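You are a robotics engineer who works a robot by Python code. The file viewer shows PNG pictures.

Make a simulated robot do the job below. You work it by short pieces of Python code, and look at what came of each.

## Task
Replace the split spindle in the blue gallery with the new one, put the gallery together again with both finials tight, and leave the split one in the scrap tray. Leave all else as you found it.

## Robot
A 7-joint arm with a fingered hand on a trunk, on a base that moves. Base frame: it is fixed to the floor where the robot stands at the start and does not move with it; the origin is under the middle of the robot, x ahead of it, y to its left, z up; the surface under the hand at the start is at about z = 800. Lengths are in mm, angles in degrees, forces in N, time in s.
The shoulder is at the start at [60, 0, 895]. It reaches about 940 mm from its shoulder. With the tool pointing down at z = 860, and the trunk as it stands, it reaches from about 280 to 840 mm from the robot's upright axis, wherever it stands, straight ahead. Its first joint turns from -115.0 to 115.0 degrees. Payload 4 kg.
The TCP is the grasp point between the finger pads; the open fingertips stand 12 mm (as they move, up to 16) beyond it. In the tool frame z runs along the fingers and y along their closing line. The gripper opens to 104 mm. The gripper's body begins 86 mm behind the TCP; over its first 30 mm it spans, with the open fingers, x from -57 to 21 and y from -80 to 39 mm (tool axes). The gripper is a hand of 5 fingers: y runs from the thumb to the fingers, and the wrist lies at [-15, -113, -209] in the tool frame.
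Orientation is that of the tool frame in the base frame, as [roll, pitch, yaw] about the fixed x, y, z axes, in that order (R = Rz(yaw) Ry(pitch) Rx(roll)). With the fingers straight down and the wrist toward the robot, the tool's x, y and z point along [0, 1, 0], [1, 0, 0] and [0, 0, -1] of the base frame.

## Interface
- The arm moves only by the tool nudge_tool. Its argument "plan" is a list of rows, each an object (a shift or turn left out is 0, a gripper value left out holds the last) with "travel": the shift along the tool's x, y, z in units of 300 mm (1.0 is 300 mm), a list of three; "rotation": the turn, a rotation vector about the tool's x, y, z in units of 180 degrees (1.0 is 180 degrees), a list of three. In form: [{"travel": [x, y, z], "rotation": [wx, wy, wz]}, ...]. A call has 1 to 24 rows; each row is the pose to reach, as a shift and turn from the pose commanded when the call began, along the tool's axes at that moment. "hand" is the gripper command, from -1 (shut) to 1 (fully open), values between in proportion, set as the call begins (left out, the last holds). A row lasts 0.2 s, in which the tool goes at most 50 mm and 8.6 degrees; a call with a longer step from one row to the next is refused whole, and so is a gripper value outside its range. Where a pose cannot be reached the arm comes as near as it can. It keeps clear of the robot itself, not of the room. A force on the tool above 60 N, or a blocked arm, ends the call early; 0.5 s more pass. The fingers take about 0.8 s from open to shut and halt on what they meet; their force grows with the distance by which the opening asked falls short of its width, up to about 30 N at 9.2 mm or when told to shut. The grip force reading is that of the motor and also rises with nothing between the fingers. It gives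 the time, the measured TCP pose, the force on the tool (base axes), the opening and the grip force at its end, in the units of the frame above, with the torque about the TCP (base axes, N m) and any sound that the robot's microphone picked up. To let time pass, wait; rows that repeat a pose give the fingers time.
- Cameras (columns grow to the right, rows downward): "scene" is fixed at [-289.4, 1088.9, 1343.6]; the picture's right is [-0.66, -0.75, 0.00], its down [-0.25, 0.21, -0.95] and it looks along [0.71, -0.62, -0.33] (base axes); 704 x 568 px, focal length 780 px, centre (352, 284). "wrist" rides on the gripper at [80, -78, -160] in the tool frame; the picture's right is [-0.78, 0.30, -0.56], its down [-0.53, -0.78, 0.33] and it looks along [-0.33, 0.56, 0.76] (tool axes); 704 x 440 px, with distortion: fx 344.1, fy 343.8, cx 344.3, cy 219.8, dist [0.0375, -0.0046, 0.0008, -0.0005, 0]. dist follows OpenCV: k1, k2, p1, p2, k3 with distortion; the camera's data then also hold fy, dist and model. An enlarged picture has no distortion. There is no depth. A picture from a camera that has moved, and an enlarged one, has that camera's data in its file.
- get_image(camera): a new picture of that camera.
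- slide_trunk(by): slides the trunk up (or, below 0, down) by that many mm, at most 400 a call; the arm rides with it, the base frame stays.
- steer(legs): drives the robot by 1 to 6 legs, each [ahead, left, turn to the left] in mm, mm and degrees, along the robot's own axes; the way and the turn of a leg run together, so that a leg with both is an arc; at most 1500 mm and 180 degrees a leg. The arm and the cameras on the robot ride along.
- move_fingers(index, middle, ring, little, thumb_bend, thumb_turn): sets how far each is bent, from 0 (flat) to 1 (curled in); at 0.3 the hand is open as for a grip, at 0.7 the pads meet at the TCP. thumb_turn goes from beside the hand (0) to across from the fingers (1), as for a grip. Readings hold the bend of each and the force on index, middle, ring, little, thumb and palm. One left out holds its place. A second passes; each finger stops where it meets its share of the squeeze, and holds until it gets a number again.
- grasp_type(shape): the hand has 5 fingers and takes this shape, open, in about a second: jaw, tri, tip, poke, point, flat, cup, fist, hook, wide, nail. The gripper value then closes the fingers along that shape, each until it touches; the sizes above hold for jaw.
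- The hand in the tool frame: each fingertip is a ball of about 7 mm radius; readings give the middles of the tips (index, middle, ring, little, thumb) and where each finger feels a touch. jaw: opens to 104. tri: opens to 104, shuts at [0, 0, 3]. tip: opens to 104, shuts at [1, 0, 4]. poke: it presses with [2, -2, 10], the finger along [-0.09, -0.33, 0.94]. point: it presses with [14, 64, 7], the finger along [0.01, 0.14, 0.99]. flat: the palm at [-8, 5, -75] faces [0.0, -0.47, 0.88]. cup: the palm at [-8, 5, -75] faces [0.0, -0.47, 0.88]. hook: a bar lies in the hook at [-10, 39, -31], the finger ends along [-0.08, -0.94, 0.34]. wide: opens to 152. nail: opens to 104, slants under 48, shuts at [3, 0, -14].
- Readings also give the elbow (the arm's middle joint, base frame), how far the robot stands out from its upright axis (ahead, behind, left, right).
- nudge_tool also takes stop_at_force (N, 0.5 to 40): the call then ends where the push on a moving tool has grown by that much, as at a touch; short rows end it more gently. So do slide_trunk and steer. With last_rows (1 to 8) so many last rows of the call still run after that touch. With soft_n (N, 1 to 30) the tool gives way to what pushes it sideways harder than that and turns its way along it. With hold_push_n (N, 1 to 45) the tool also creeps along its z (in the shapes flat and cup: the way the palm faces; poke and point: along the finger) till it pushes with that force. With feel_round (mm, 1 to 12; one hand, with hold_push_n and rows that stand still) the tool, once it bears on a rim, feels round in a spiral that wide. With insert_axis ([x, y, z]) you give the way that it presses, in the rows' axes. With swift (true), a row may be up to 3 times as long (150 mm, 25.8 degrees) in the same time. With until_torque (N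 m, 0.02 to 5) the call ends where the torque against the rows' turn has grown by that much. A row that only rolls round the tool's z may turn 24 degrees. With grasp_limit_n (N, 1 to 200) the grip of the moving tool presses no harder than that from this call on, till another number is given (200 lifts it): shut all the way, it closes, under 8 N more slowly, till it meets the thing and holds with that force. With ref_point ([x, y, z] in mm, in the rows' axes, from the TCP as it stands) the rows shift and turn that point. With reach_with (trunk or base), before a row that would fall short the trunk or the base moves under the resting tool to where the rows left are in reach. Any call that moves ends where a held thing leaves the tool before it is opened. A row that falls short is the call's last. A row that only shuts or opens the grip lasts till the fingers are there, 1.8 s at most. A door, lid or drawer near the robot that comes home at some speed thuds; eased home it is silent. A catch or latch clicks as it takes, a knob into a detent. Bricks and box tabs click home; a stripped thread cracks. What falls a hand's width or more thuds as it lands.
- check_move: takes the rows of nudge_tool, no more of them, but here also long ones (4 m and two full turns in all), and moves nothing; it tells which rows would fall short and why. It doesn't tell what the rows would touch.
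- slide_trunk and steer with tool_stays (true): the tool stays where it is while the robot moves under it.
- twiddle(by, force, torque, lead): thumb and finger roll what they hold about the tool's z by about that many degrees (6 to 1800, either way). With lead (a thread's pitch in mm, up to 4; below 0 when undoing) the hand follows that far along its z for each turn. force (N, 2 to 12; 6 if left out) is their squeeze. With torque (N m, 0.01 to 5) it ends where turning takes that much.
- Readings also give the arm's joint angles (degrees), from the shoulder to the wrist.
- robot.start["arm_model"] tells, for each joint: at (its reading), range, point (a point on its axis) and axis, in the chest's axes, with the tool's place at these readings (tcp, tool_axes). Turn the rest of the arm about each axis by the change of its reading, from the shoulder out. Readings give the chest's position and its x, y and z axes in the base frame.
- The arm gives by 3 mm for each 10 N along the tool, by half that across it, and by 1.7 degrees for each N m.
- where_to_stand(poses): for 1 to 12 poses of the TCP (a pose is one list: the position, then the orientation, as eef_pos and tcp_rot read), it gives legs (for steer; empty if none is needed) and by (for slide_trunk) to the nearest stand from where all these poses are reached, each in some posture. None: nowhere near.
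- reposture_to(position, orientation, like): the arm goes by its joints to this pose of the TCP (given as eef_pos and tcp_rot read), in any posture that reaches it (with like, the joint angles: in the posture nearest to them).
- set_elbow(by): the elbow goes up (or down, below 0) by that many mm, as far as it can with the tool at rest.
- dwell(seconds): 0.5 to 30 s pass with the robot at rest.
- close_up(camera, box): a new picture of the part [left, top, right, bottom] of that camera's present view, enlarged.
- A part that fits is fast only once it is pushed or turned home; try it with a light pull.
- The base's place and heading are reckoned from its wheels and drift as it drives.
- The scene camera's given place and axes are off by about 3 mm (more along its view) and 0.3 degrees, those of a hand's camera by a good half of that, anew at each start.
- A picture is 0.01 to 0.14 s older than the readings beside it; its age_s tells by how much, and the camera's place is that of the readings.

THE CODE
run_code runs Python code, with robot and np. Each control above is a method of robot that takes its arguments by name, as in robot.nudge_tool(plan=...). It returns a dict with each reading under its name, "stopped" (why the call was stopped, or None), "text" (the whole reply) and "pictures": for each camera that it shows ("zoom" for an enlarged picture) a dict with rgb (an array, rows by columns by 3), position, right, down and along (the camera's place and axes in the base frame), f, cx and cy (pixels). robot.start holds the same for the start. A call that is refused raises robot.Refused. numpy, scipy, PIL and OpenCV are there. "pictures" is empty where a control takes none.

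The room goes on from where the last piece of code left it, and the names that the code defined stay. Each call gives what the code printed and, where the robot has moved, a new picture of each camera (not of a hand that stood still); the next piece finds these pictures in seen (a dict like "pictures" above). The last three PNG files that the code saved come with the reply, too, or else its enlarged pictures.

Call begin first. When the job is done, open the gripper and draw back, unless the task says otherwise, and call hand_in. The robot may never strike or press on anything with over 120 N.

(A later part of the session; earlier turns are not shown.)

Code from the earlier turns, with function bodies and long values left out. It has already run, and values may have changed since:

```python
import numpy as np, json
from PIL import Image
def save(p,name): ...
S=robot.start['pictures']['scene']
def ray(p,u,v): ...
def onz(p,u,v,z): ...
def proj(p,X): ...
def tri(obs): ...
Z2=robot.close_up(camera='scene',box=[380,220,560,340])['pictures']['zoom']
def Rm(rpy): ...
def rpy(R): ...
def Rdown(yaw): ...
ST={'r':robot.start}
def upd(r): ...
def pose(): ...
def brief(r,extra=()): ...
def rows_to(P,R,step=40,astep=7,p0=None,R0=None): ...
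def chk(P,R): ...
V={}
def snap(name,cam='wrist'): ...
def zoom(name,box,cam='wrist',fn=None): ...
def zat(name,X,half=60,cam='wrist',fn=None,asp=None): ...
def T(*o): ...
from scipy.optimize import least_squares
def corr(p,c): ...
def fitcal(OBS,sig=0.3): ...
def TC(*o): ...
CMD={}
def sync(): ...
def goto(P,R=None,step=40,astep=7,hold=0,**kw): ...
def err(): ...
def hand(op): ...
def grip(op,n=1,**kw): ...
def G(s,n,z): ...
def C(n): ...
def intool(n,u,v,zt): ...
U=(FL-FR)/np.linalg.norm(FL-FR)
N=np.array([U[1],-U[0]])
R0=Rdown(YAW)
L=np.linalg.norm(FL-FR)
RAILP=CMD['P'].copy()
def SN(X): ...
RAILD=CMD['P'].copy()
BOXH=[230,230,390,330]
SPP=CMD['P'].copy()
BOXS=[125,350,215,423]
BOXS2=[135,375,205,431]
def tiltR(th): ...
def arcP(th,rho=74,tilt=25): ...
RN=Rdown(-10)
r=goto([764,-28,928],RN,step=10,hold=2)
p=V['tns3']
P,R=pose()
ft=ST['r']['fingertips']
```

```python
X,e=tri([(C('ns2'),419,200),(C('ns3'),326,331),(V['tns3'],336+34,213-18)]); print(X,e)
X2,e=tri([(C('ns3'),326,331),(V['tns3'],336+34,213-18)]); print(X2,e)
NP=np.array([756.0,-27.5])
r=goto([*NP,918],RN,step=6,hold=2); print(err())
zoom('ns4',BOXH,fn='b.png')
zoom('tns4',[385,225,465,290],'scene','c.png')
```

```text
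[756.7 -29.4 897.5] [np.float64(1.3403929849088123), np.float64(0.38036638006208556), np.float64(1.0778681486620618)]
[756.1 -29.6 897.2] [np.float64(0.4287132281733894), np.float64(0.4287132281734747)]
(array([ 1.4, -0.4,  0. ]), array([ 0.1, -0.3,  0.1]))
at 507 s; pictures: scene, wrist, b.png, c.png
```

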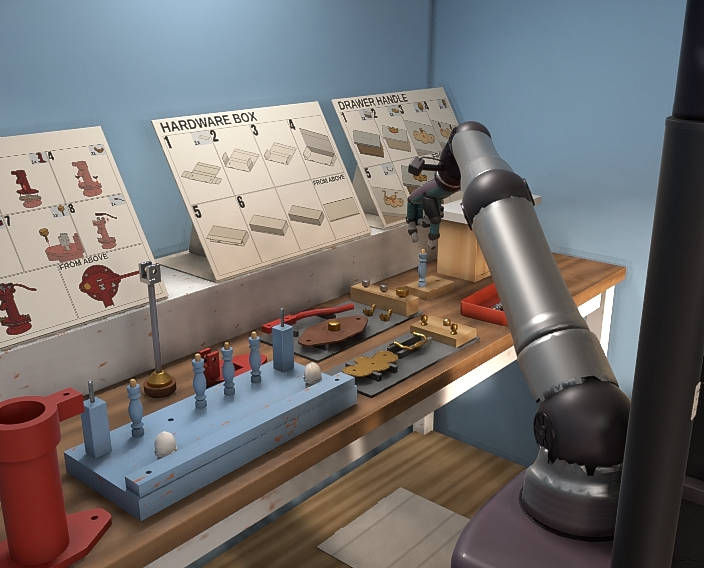

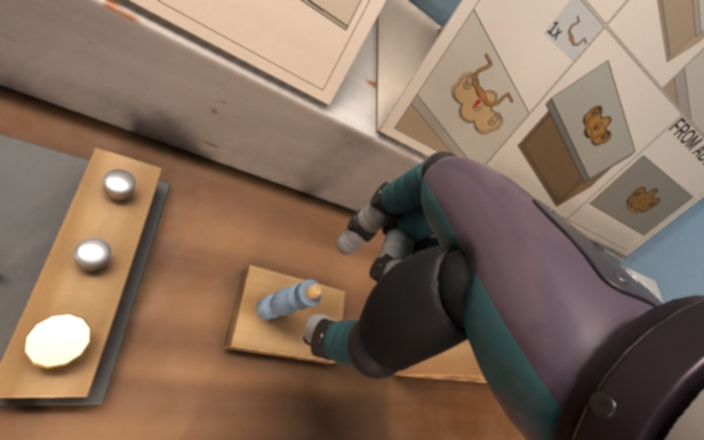

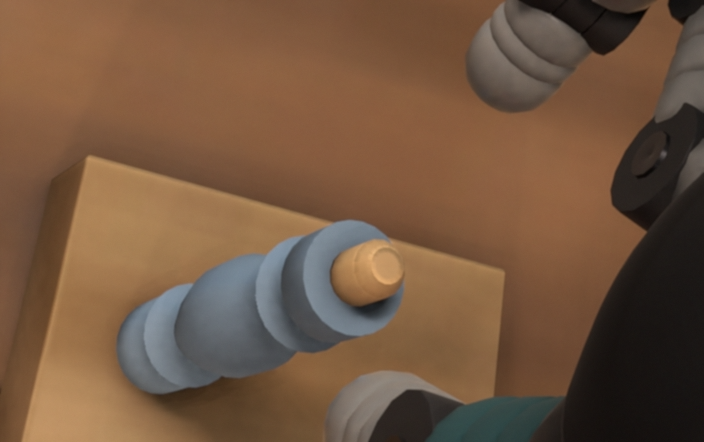

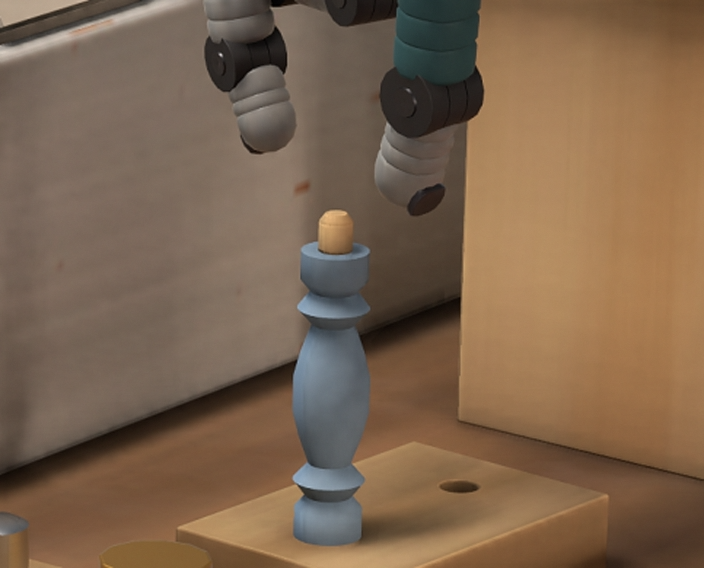

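```python
print(onz(C('ns4'),386,265,898)-pose()[0])
r=goto([*NP,889.3],RN,step=6,hold=2); print(err())
zoom('ns5',BOXH,fn='b.png')
zoom('tns5',[385,225,465,290],'scene','c.png')
```

```text
[ -0.5  -0.6 -20. ]
(array([ 1.4, -1.9,  0.1]), array([-0.1, -0.3,  0.1]))
at 508 s; pictures: scene, wrist, b.png, c.png
```

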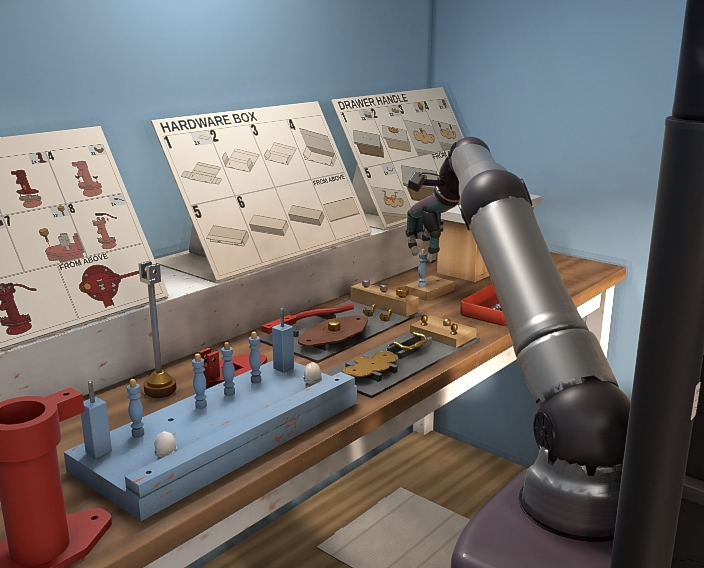

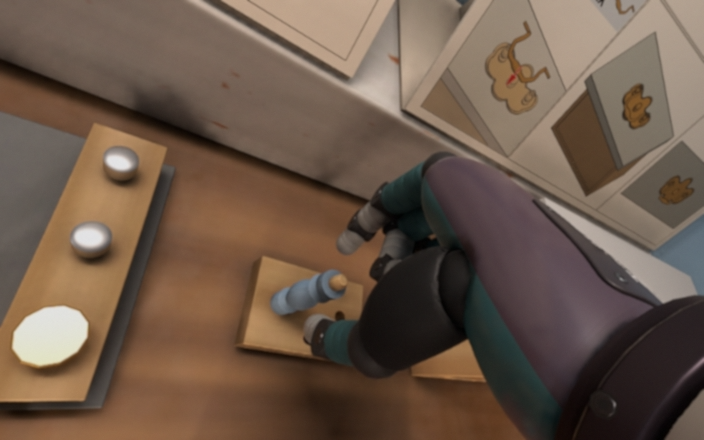

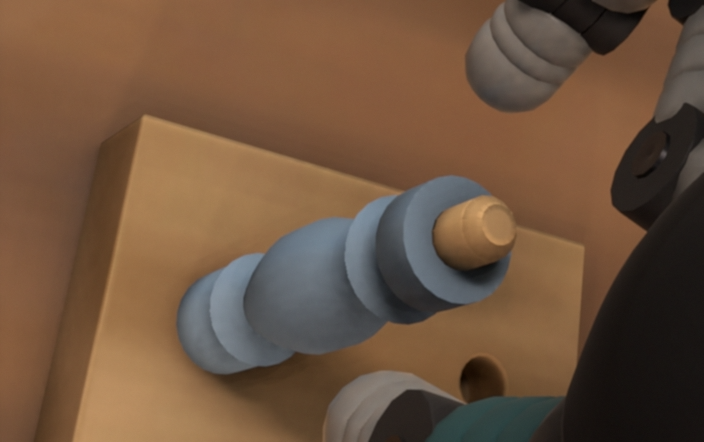

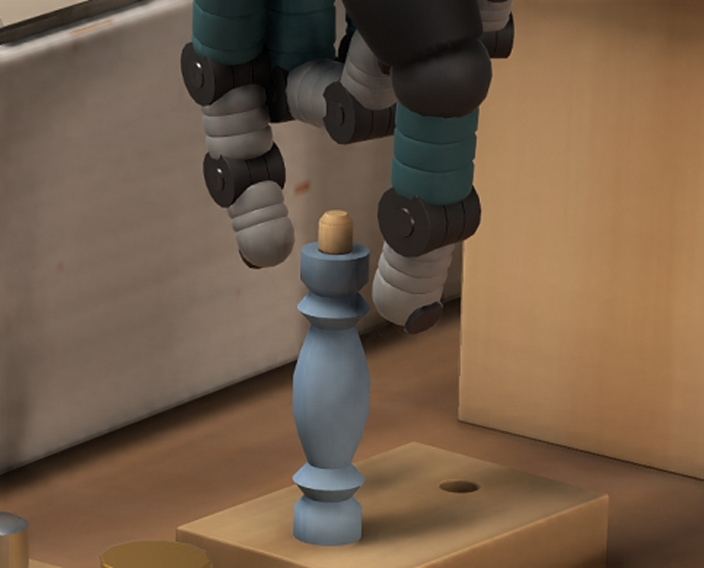

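```python
P=CMD['P']+RN@np.array([0.4,-1.3,0])
r=goto(P,RN,hold=2)
r=grip(0,3,grasp_limit_n=9); brief(r,['fingertips','finger forces','touch','mean force'])
zoom('ns6',BOXH,fn='a.png')
r=goto(P+[0,0,20],RN,step=1,stop_at_force=5); brief(r,['finger forces'])
zoom('ns7',BOXH,fn='b.png')
zoom('tns7',[385,225,465,290],'scene','c.png')
```

```text
{'time': 511.2, 'stopped': None, 'eef_pos': [755.4, -29.3, 889.3], 'tcp_rot': [179.7, 0.0, 80.1], 'ft_force': [-0.3, 0.5, 0.1], 'ft_torque': [-0.01, 0.02, 0.01], 'opening': 8.4, 'gripper_force': 8.9, 'fingertips': [[0.9, 11.1, 4.7], [-7.8, -3.0, -57.0], [-25.0, -5.5, -64.3], [-36.4, -5.3, -69.1], [0.6, -13.6, 3.0]], 'finger forces': [8.8, 0.0, 0.0, 0.1, 8.8, 0.0], 'touch': [[-0.6, 8.8, 3.8], None, None, None, [0.1, -7.8, 2.7]], 'mean force': [0.16, -0.15, 0.02]}
{'time': 515.6, 'stopped': None, 'eef_pos': [754.8, -27.3, 909.1], 'tcp_rot': [179.7, 0.0, 80.1], 'ft_force': [0.0, 0.5, -0.1], 'ft_torque': [0.01, -0.03, 0.0], 'opening': 8.4, 'gripper_force': 8.3, 'finger forces': [9.1, 0.0, 0.0, 0.0, 9.2, 0.0]}
at 516 s; pictures: scene, wrist, a.png, b.png, c.png
```

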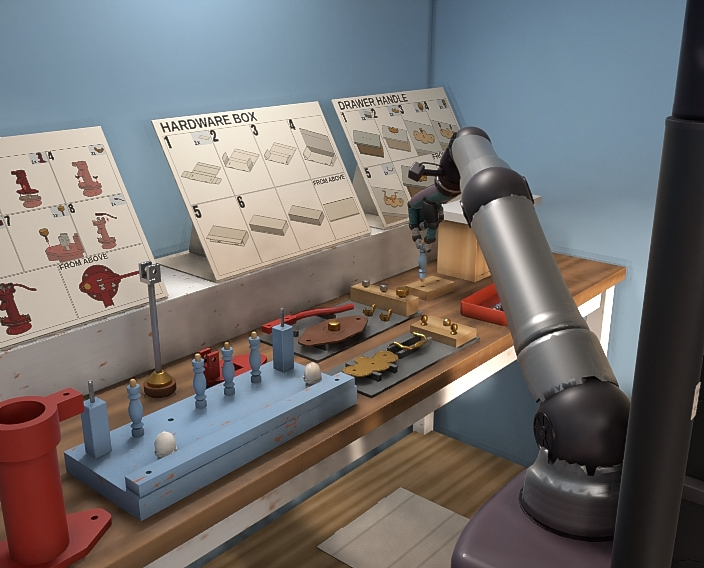

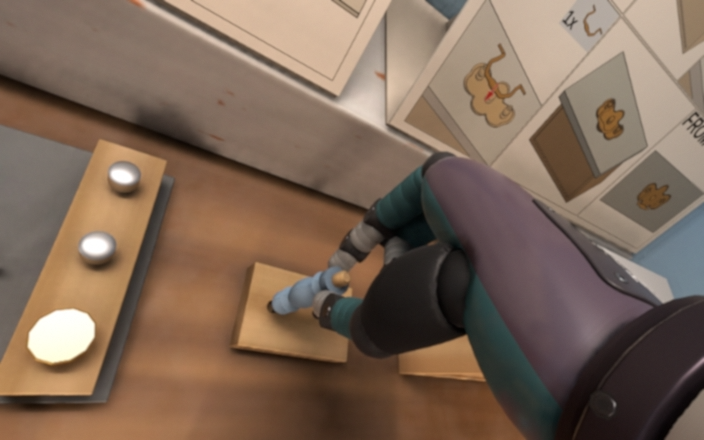

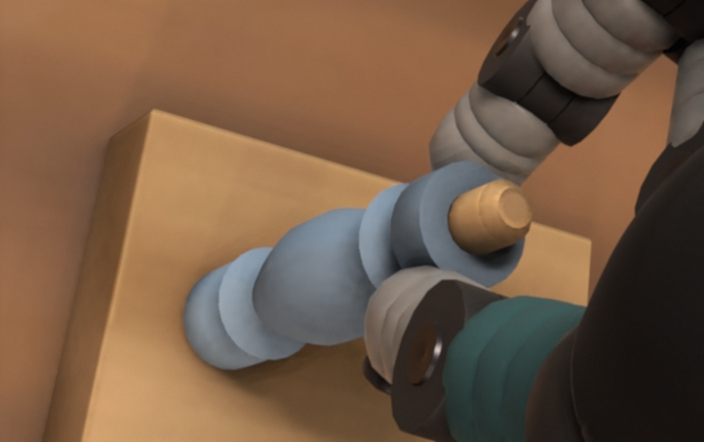

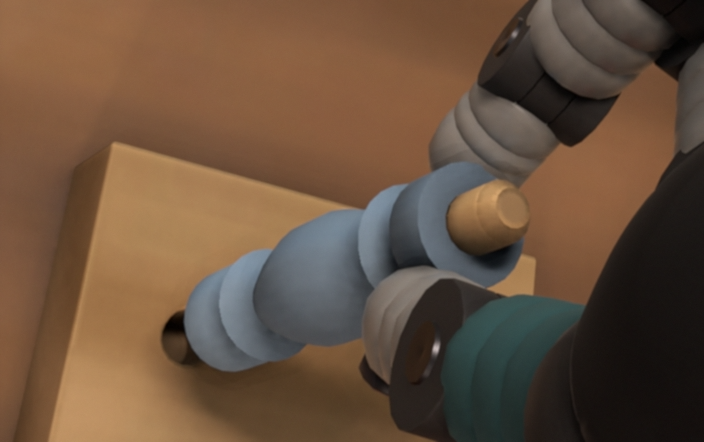

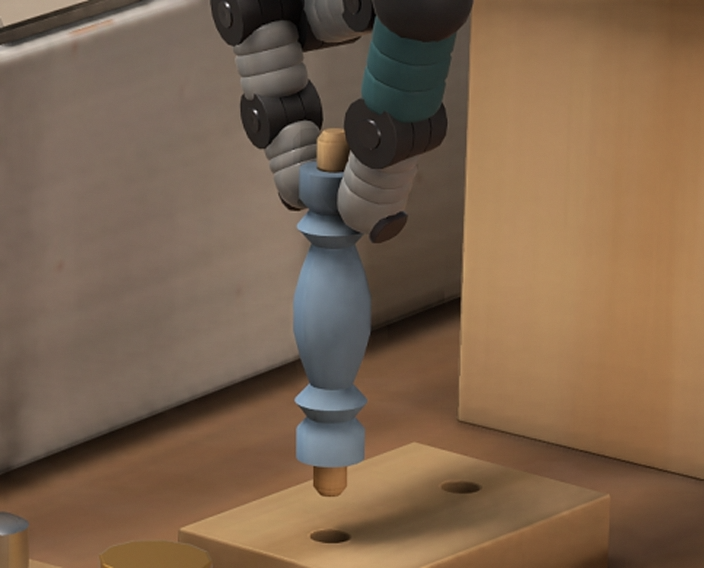

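```python
P=CMD['P'].copy()
r=goto(P+[-10,0,50],RN,step=12)
r=goto([640,100,1010],Rdown(0),step=25)
r=goto([570,400,1030],R0,step=30)
r=goto(SPP+[0,0,130],R0,step=30); brief(r,['finger forces','joint angles'])
r=goto(SPP+[0,0,40],R0,step=12)
r=goto(SPP+[0,0,22],R0,step=4,hold=2); print(err()); brief(r,['finger forces'])
zoom('in1',BOXH,fn='a.png'); zoom('tin1',BOXS2,'scene',fn='b.png')
```

```text
{'time': 525.5, 'stopped': None, 'eef_pos': [581.9, 643.5, 1025.0], 'tcp_rot': [180.0, 0.3, 97.4], 'ft_force': [0.1, 0.3, 0.3], 'ft_torque': [-0.02, -0.03, 0.01], 'opening': 8.4, 'gripper_force': 8.9, 'finger forces': [9.0, 0.0, 0.0, 0.0, 9.1, 0.0], 'joint angles': [-28.4, 12.6, -0.7, 77.5, -20.7, 58.7, 36.0]}
(array([ 1.5, -0.7, -0.7]), array([-0.2, -0.1, -0.4]))
{'time': 529.3, 'stopped': None, 'eef_pos': [582.4, 645.0, 918.3], 'tcp_rot': [179.9, 0.2, 97.4], 'ft_force': [-0.1, -0.5, -0.3], 'ft_torque': [0.03, -0.01, -0.03], 'opening': 8.4, 'gripper_force': 8.8, 'finger forces': [9.0, 0.1, 0.0, 0.0, 9.2, 0.0]}
at 529 s; pictures: scene, wrist, a.png, b.png
```

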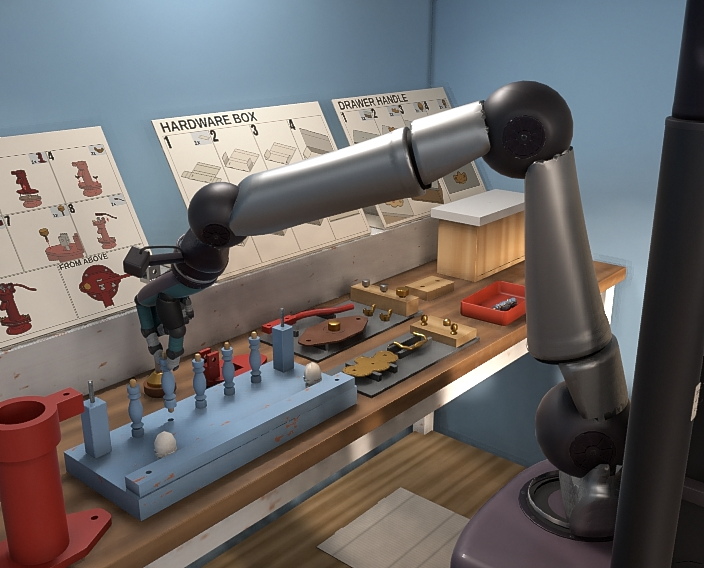

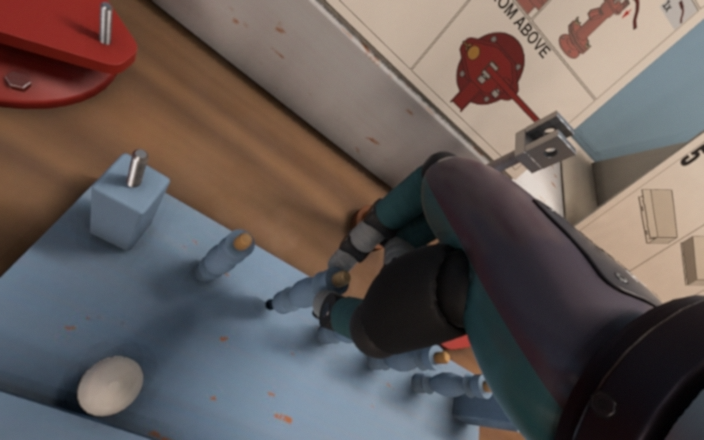

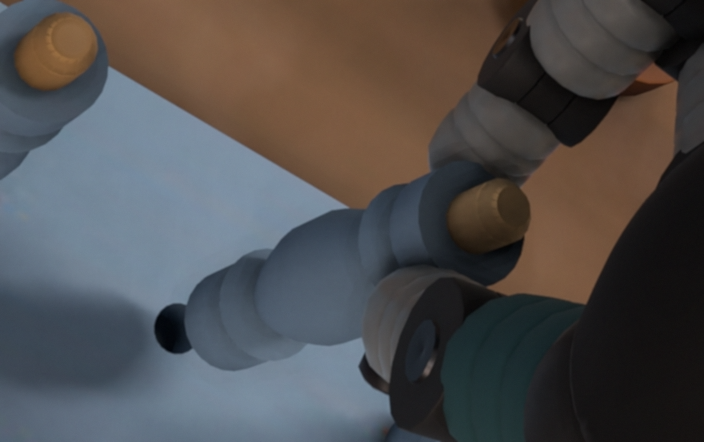

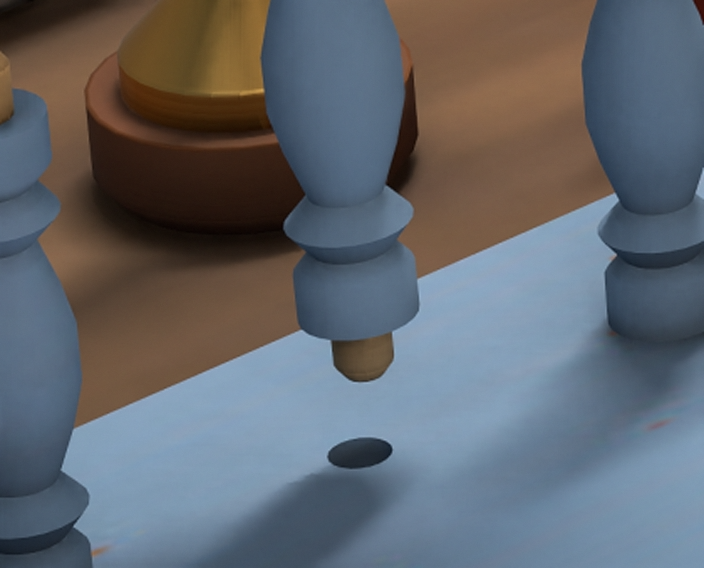

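```python
a=intool('ns7',186,337,88.5); b=intool('in1',177,328,90.3); print(a,b,b-a, R0@(b-a))
d=(b-a); d[2]=0
print('along scene right',(R0@d)@S['right'])
P=CMD['P']+R0@d*0.9
r=goto([P[0],P[1],SPP[2]+13],R0,step=2,hold=2); print(err())
zoom('in2',BOXH,fn='a.png'); zoom('tin2',BOXS2,'scene',fn='b.png')
```

```text
[-1.4 -0.8 88.5] [ 0.9  0.2 90.3] [2.3 1.  1.8] [ 0.6  2.4 -1.8]
along scene right -2.21875090364325
(array([ 1.2, -1.7,  0.1]), array([-0.2, -0.1, -0.4]))
at 531 s; pictures: scene, wrist, a.png, b.png
```

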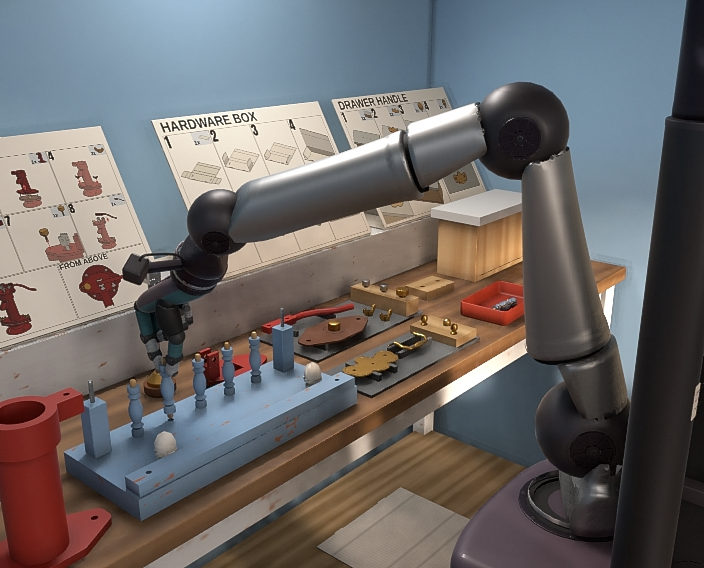

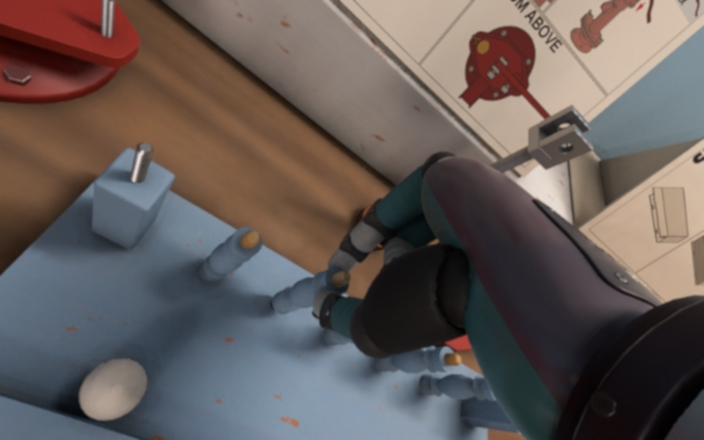

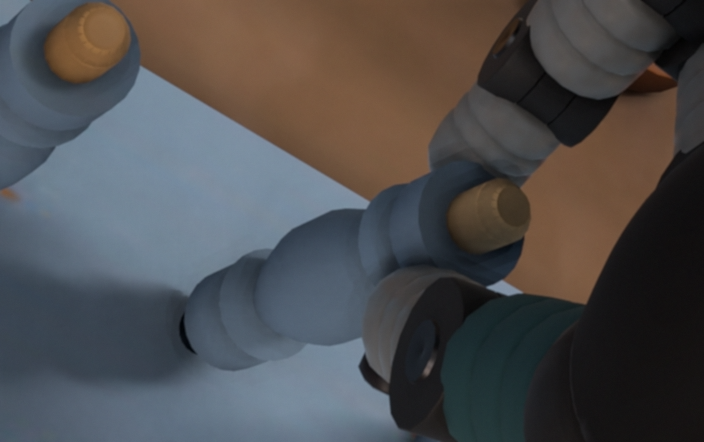

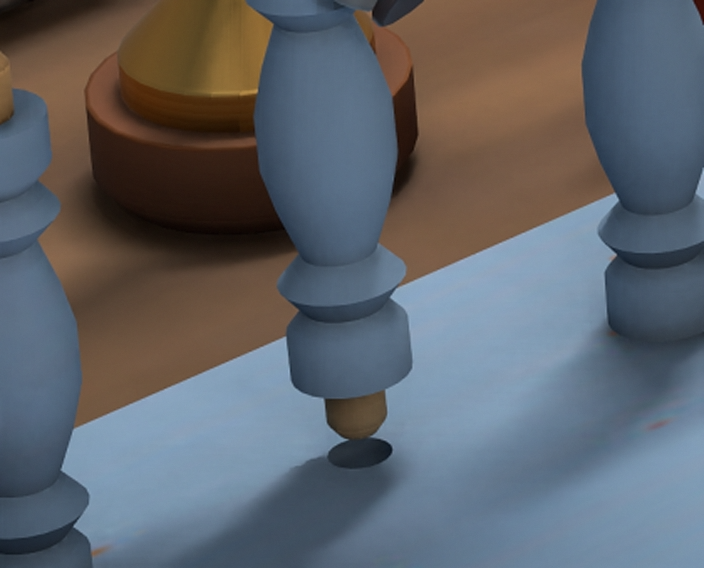

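```python
P=CMD['P'].copy()
r=goto([P[0],P[1],SPP[2]-3],R0,step=0.8,stop_at_force=3); brief(r,['finger forces'])
r=upd(robot.dwell(seconds=0.6)); brief(r,['mean force'])
zoom('in3',BOXH,fn='a.png'); zoom('tin3',BOXS,'scene',fn='b.png')
```

```text
STOP stopped in row 20: the force on the tool changed by as much as was asked; the commanded pose now lies on the row's line, as far along as the tool got
{'time': 535.4, 'stopped': "stopped in row 20: the force on the tool changed by as much as was asked; the commanded pose now lies on the row's line, as far along as the tool got", 'eef_pos': [582.4, 647.0, 896.7], 'tcp_rot': [180.0, 0.2, 97.4], 'ft_force': [-0.1, 0.4, 0.5], 'ft_torque': [-0.03, -0.01, -0.03], 'opening': 8.5, 'gripper_force': 9.0, 'finger forces': [9.3, 0.1, 0.0, 0.1, 9.6, 0.0]}
{'time': 536.0, 'stopped': None, 'eef_pos': [582.5, 646.8, 896.7], 'tcp_rot': [179.9, 0.2, 97.4], 'ft_force': [0.0, 0.4, -0.3], 'ft_torque': [-0.04, -0.01, -0.01], 'opening': 8.5, 'gripper_force': 8.3, 'mean force': [0.1, -0.19, 1.13]}
at 536 s; pictures: scene, wrist, a.png, b.png
```

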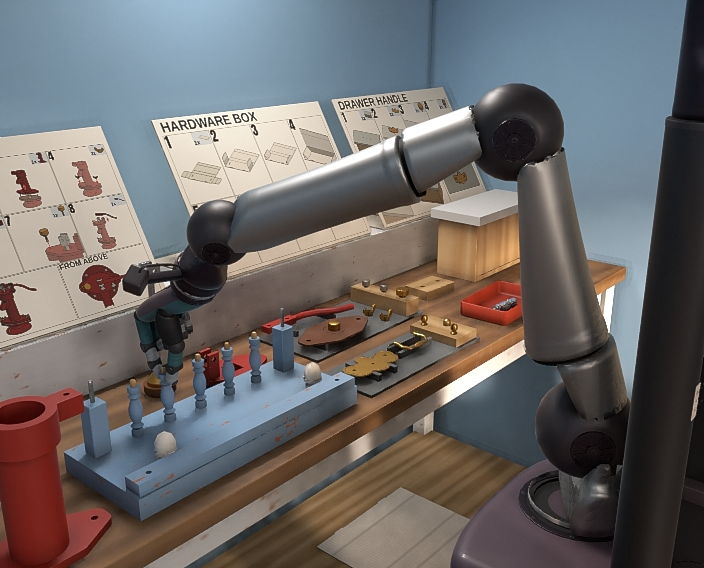

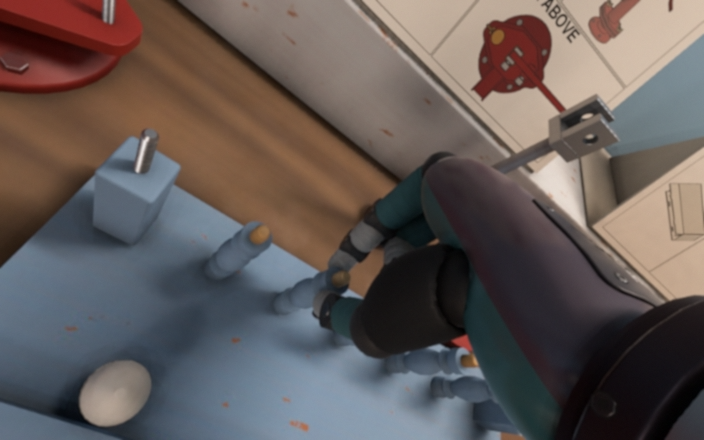

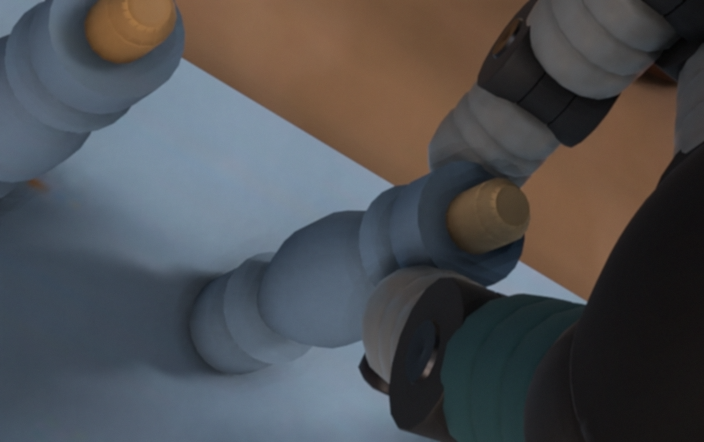

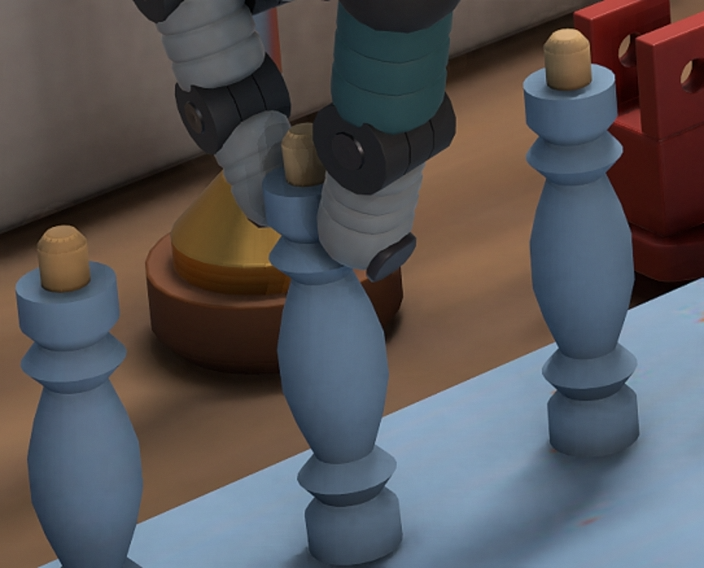

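```python
P=CMD['P']+np.array([*(-1.5*U),0])
r=goto(P,R0,step=0.8,hold=1,grasp_limit_n=4); brief(r,['mean force'])
r=grip(34,4)
zoom('in4',BOXH,fn='a.png')
r=goto(P+[0,0,40],R0,step=6)
r=goto(G(170,-40,985),R0,step=20,hold=1)
zoom('tin4',BOXS,'scene',fn='b.png')
zat('in5',G(190,0,870),130,fn='c.png')
```

```text
{'time': 537.2, 'stopped': None, 'eef_pos': [583.7, 646.7, 895.6], 'tcp_rot': [179.7, 0.0, 97.9], 'ft_force': [0.0, 0.6, 1.9], 'ft_torque': [-0.01, -0.01, 0.01], 'opening': 9.5, 'gripper_force': 4.3, 'mean force': None}
at 542 s; pictures: scene, wrist, a.png, b.png, c.png
```

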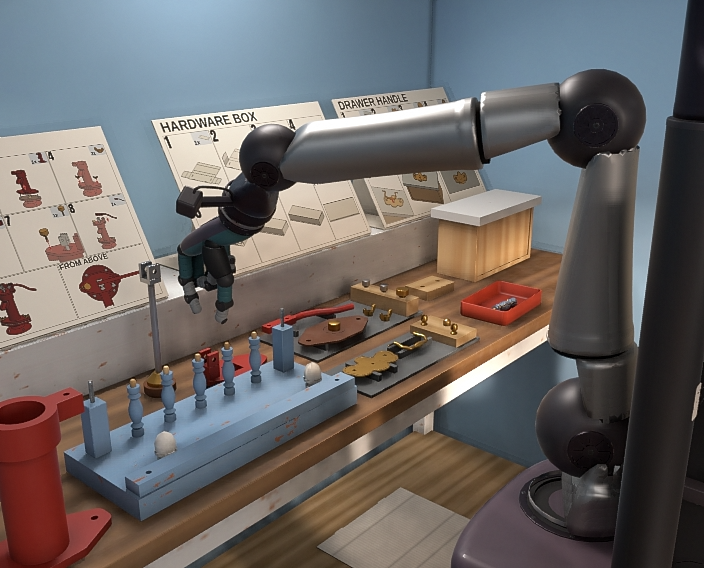

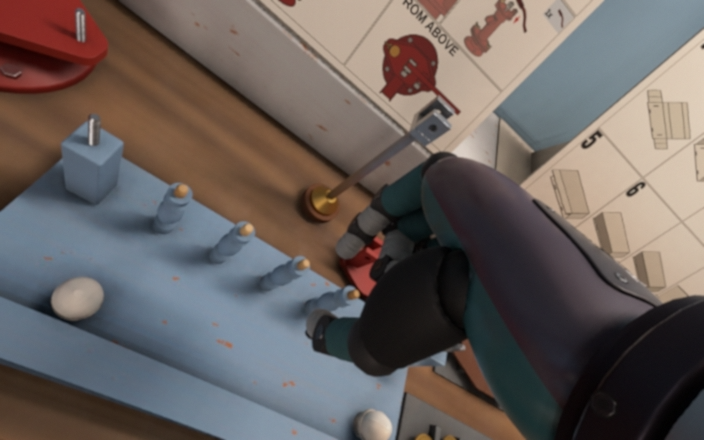

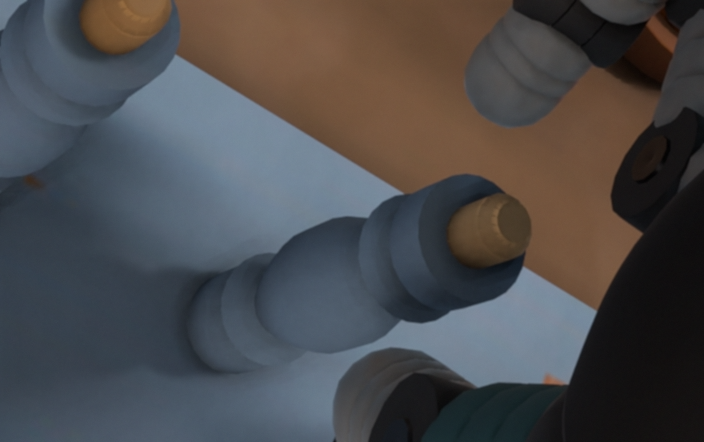

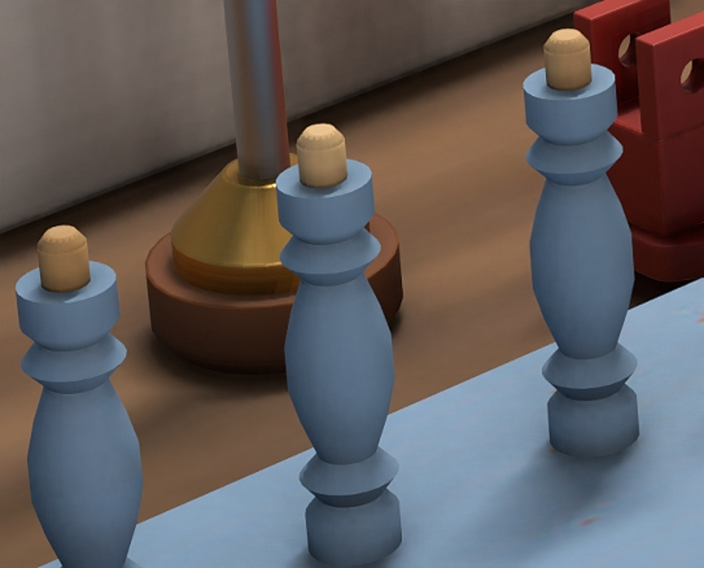

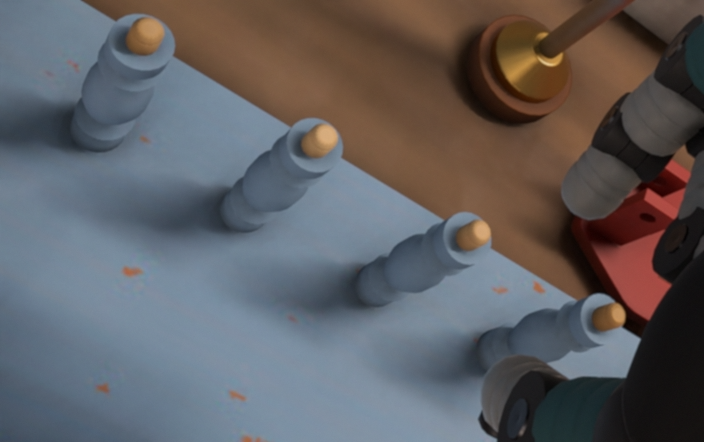

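```python
r=goto(G(L/2,-100,985),R0,step=20)
r=upd(robot.grasp_type(shape='tri'))
r=grip(45,3)
r=goto(RAILD+[0,0,40],R0,step=20)
r=goto(RAILD+[0,0,1.2],R0,step=5,hold=2); print(err())
snap('r10')
a=np.asarray(V['r9']['rgb']).astype(float); b=np.asarray(V['r10']['rgb']).astype(float)
Image.fromarray(np.vstack([a,b]).astype(np.uint8)).save('a.png')
zoom('r10L',[0,40,200,165],fn='b.png')
```

```text
(array([ 0.7, -0.3, -0.2]), array([ 0.1, -0.4,  0.1]))
at 550 s; pictures: scene, wrist, a.png, b.png
```

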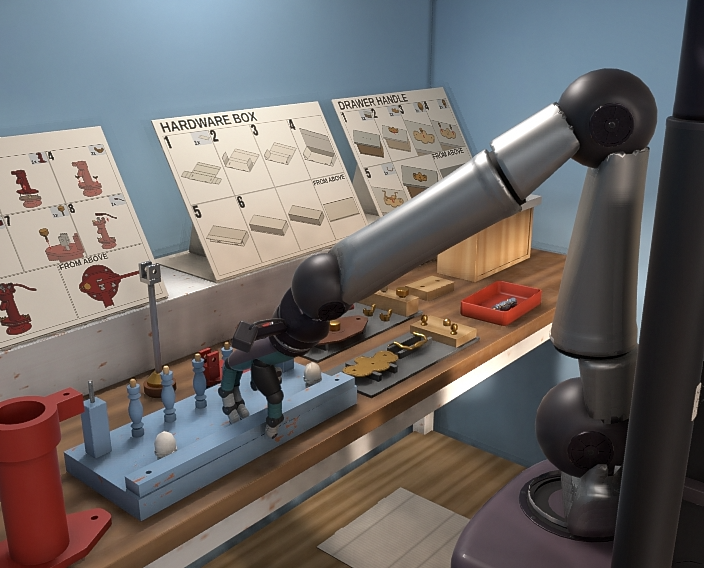

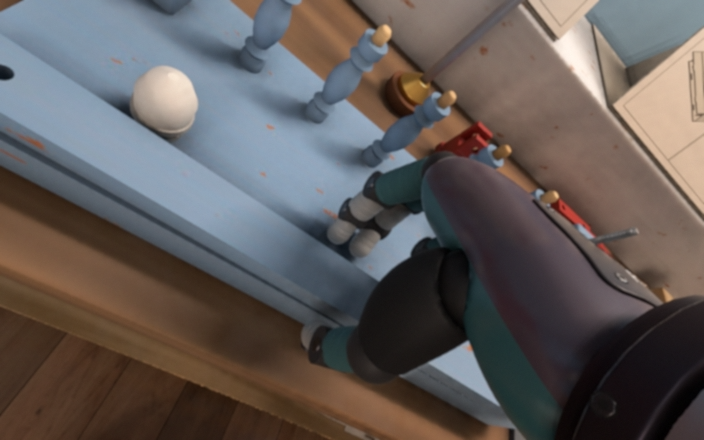

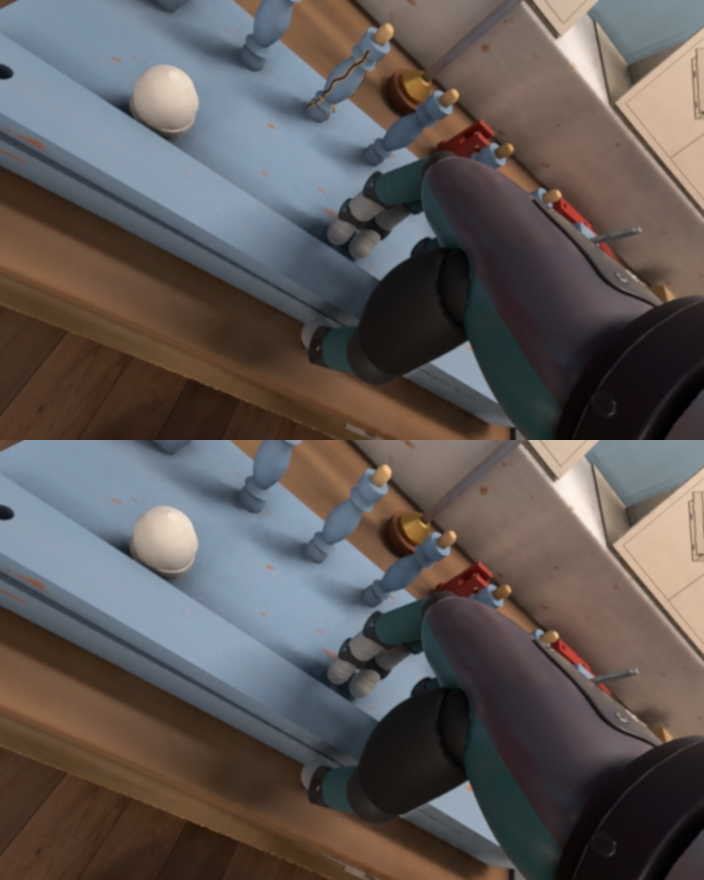

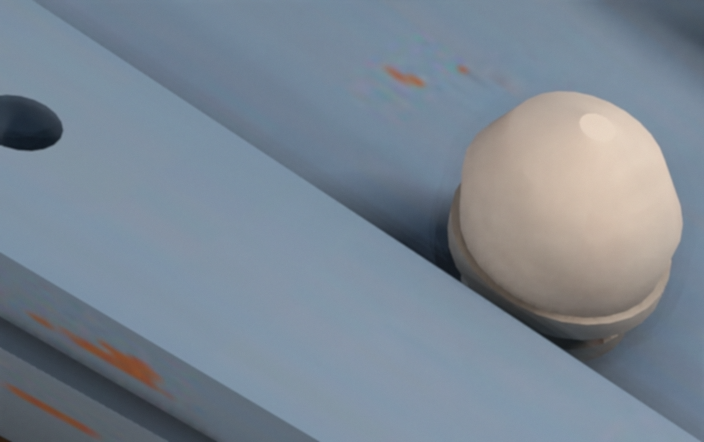

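```python
P=CMD['P']+np.array([*(1.5*U),0])
r=goto(P,R0,hold=1)
r=grip(0,3,grasp_limit_n=8); brief(r,['fingertips','finger forces','touch','mean force'])
r=grip(0,3,grasp_limit_n=20); brief(r,['fingertips','finger forces','mean force'])
r=goto(P+[0,0,12],R0,step=1.5,stop_at_force=6); brief(r,['finger forces'])
zoom('v1',[100,350,380,530],'scene','a.png')
if not r['stopped']:
    r=goto(P+[0,0,50],R0,step=4)
    r=goto(P+[0,0,120],R0,step=10); brief(r,['finger forces'])
snap('r11'); zoom('v2',[60,280,380,500],'scene','b.png')
```

```text
{'time': 553.0, 'stopped': None, 'eef_pos': [482.0, 579.8, 841.0], 'tcp_rot': [179.6, -0.1, 97.9], 'ft_force': [0.4, -0.5, 0.4], 'ft_torque': [0.0, -0.02, 0.01], 'opening': 22.7, 'gripper_force': 7.9, 'fingertips': [[7.7, 16.7, 3.7], [-8.3, 17.5, 4.7], [-23.7, -6.8, -63.5], [-36.8, -7.1, -67.4], [-0.6, -20.5, 3.7]], 'finger forces': [4.2, 3.5, 0.0, 0.0, 7.5, 0.1], 'touch': [[8.5, 11.7, 4.5], [-8.1, 12.6, 4.5], None, None, [-0.4, -15.4, 2.9]], 'mean force': [0.09, 0.09, 0.06]}
{'time': 553.8, 'stopped': None, 'eef_pos': [481.9, 579.9, 840.9], 'tcp_rot': [179.6, -0.1, 97.9], 'ft_force': [-0.2, -0.3, -0.2], 'ft_torque': [0.02, -0.01, 0.01], 'opening': 20.8, 'gripper_force': 20.4, 'fingertips': [[7.7, 16.7, 3.7], [-9.3, 16.3, 4.1], [-25.6, -5.2, -65.5], [-37.2, -6.0, -70.7], [-0.6, -20.5, 3.7]], 'finger forces': [9.6, 8.5, 0.0, 0.0, 18.0, 0.1], 'mean force': [0.12, 0.0, -0.07]}
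{'time': 556.2, 'stopped': None, 'eef_pos': [481.1, 578.8, 853.0], 'tcp_rot': [179.6, 0.0, 98.0], 'ft_force': [-0.1, 0.2, -0.4], 'ft_torque': [0.0, 0.0, 0.01], 'opening': 20.4, 'gripper_force': 20.6, 'finger forces': [9.7, 8.4, 0.0, 0.1, 18.1, 0.0]}
{'time': 560.7, 'stopped': None, 'eef_pos': [481.2, 578.4, 961.2], 'tcp_rot': [179.6, -0.1, 97.9], 'ft_force': [1.1, -0.1, -1.2], 'ft_torque': [0.02, 0.01, -0.01], 'opening': 19.9, 'gripper_force': 20.5, 'finger forces': [9.6, 9.2, 0.0, 0.0, 18.8, 0.0]}
at 561 s; pictures: scene, wrist, a.png, b.png
```

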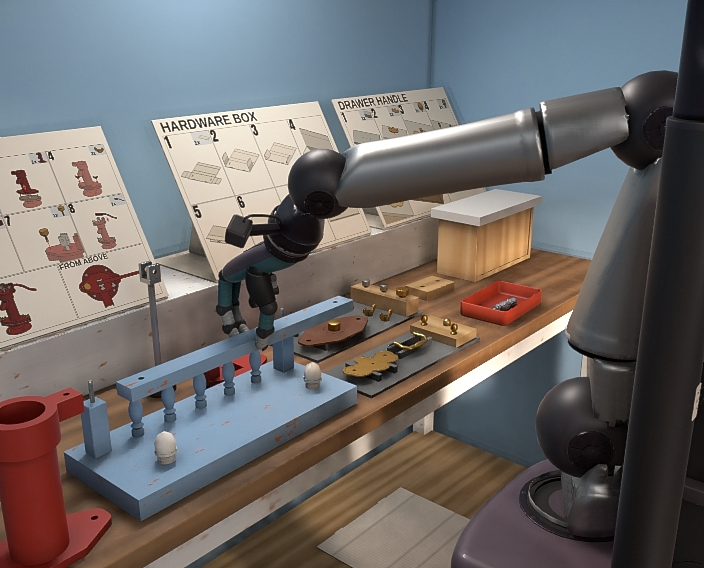

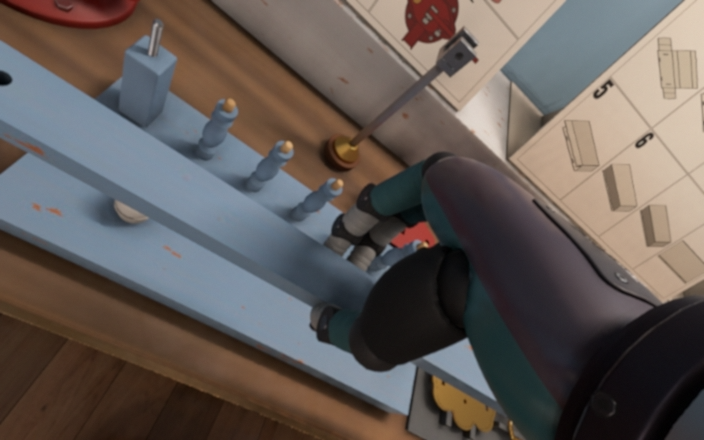

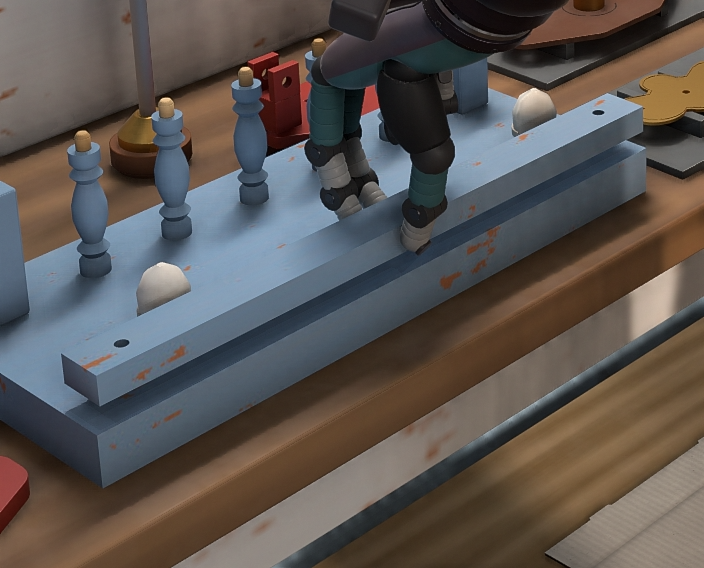

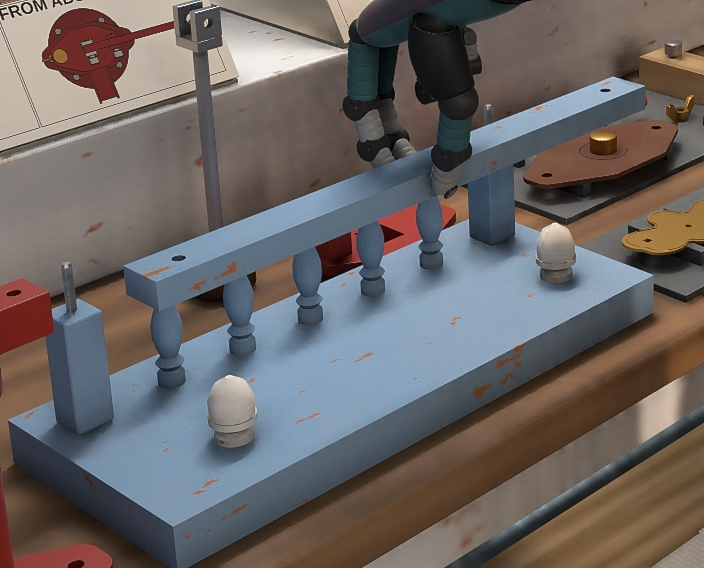

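```python
P=RAILP+np.array([*(1.5*U+1.5*N),0])
r=goto(P+[0,0,52],R0,step=12)
r=goto(P+[0,0,42],R0,step=4,hold=2); print(err())
BL=[60,345,130,402]; BR=[250,277,320,334]
zoom('w1L',BL,'scene','a.png'); zoom('w1R',BR,'scene','b.png'); zoom('w1w',[0,40,200,165],fn='c.png'); snap('w1')
```

```text
(array([ 0.8, -0.2,  0. ]), array([ 0.1, -0.4,  0.1]))
at 565 s; pictures: scene, wrist, a.png, b.png, c.png
```

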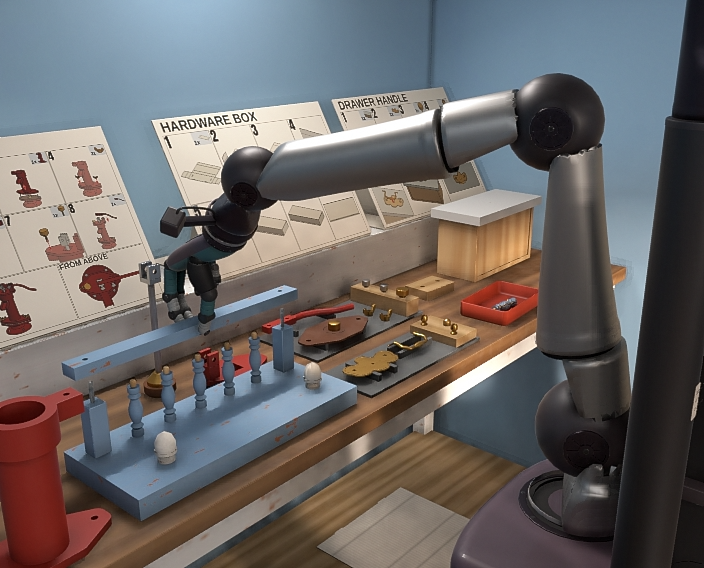

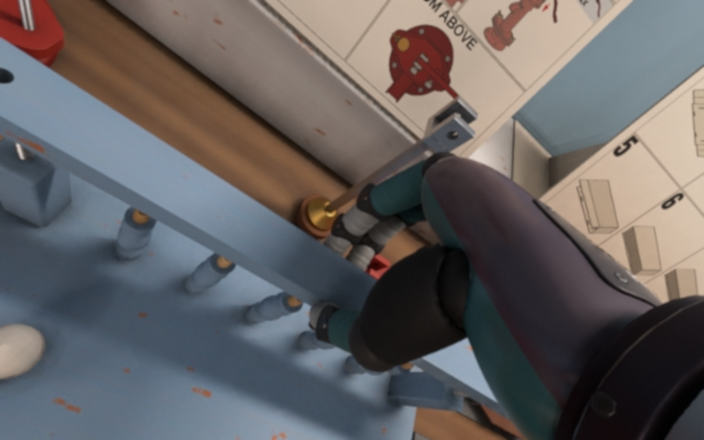

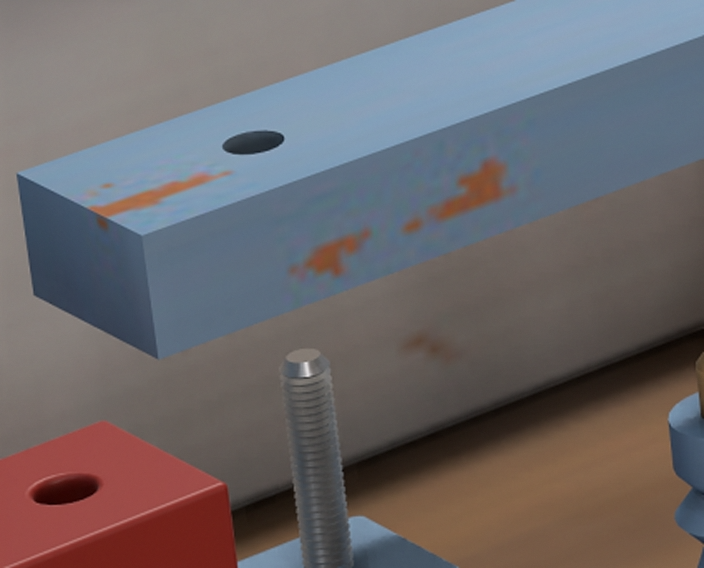

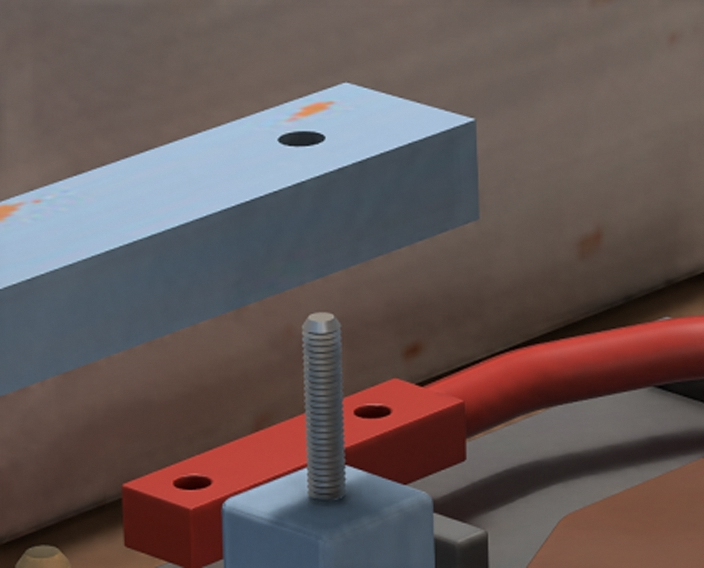

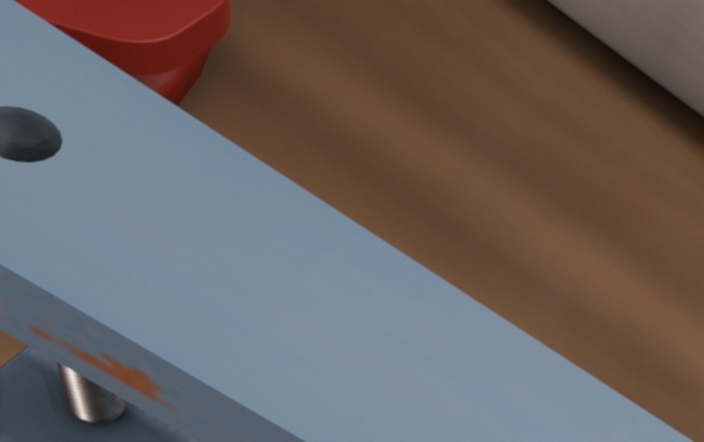

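```python
U3=np.array([*U,0]);N3=np.array([*N,0]);Zv=np.array([0,0,1.])
# studs as the scene camera sees them (hole centres when the rail was seated)
SL=onz(V['refL'],315,302,909); SR=onz(V['refR'],323.5,268,909); print(SL,SR,np.linalg.norm(SL-SR))
def solve(nL,pL,nR,pR,nW,pW,pStud):
    Cw=C(nW)
    stud=onz(Cw,*pStud,897.5); stud[2]=913.5
    def res(x):
        a,n1,z1,n2,z2=x
        d1=a*U3+n1*N3+z1*Zv; d2=a*U3+n2*N3+z2*Zv
        return np.r_[(proj(V[nL],SL+d1)-pL)/8.4,(proj(V[nR],SR+d2)-pR)/6.5,(proj(Cw,stud+d1)-pW)/7]
    s=least_squares(res,[0,0,40,0,40]); return np.round(s.x,2),np.round(s.fun,2)
print(solve('w1L',(253,142),'w1R',(301.5,138.5),'w1w',(25,134),(98,408)))
save(V['r6L'],'a.png'); save(V['u3Lw'],'b.png'); save(V['u3Rw'],'c.png')
```

```text
[568.7 761.5 909. ] [613.3 439.3 909. ] 325.2767274773925
(array([ 2.5,  2. , 42.2,  0.5, 42.6]), array([-0.4, -0.2,  0. ,  0. , -0. ,  0.3]))
at 565 s; pictures: a.png, b.png, c.png
```

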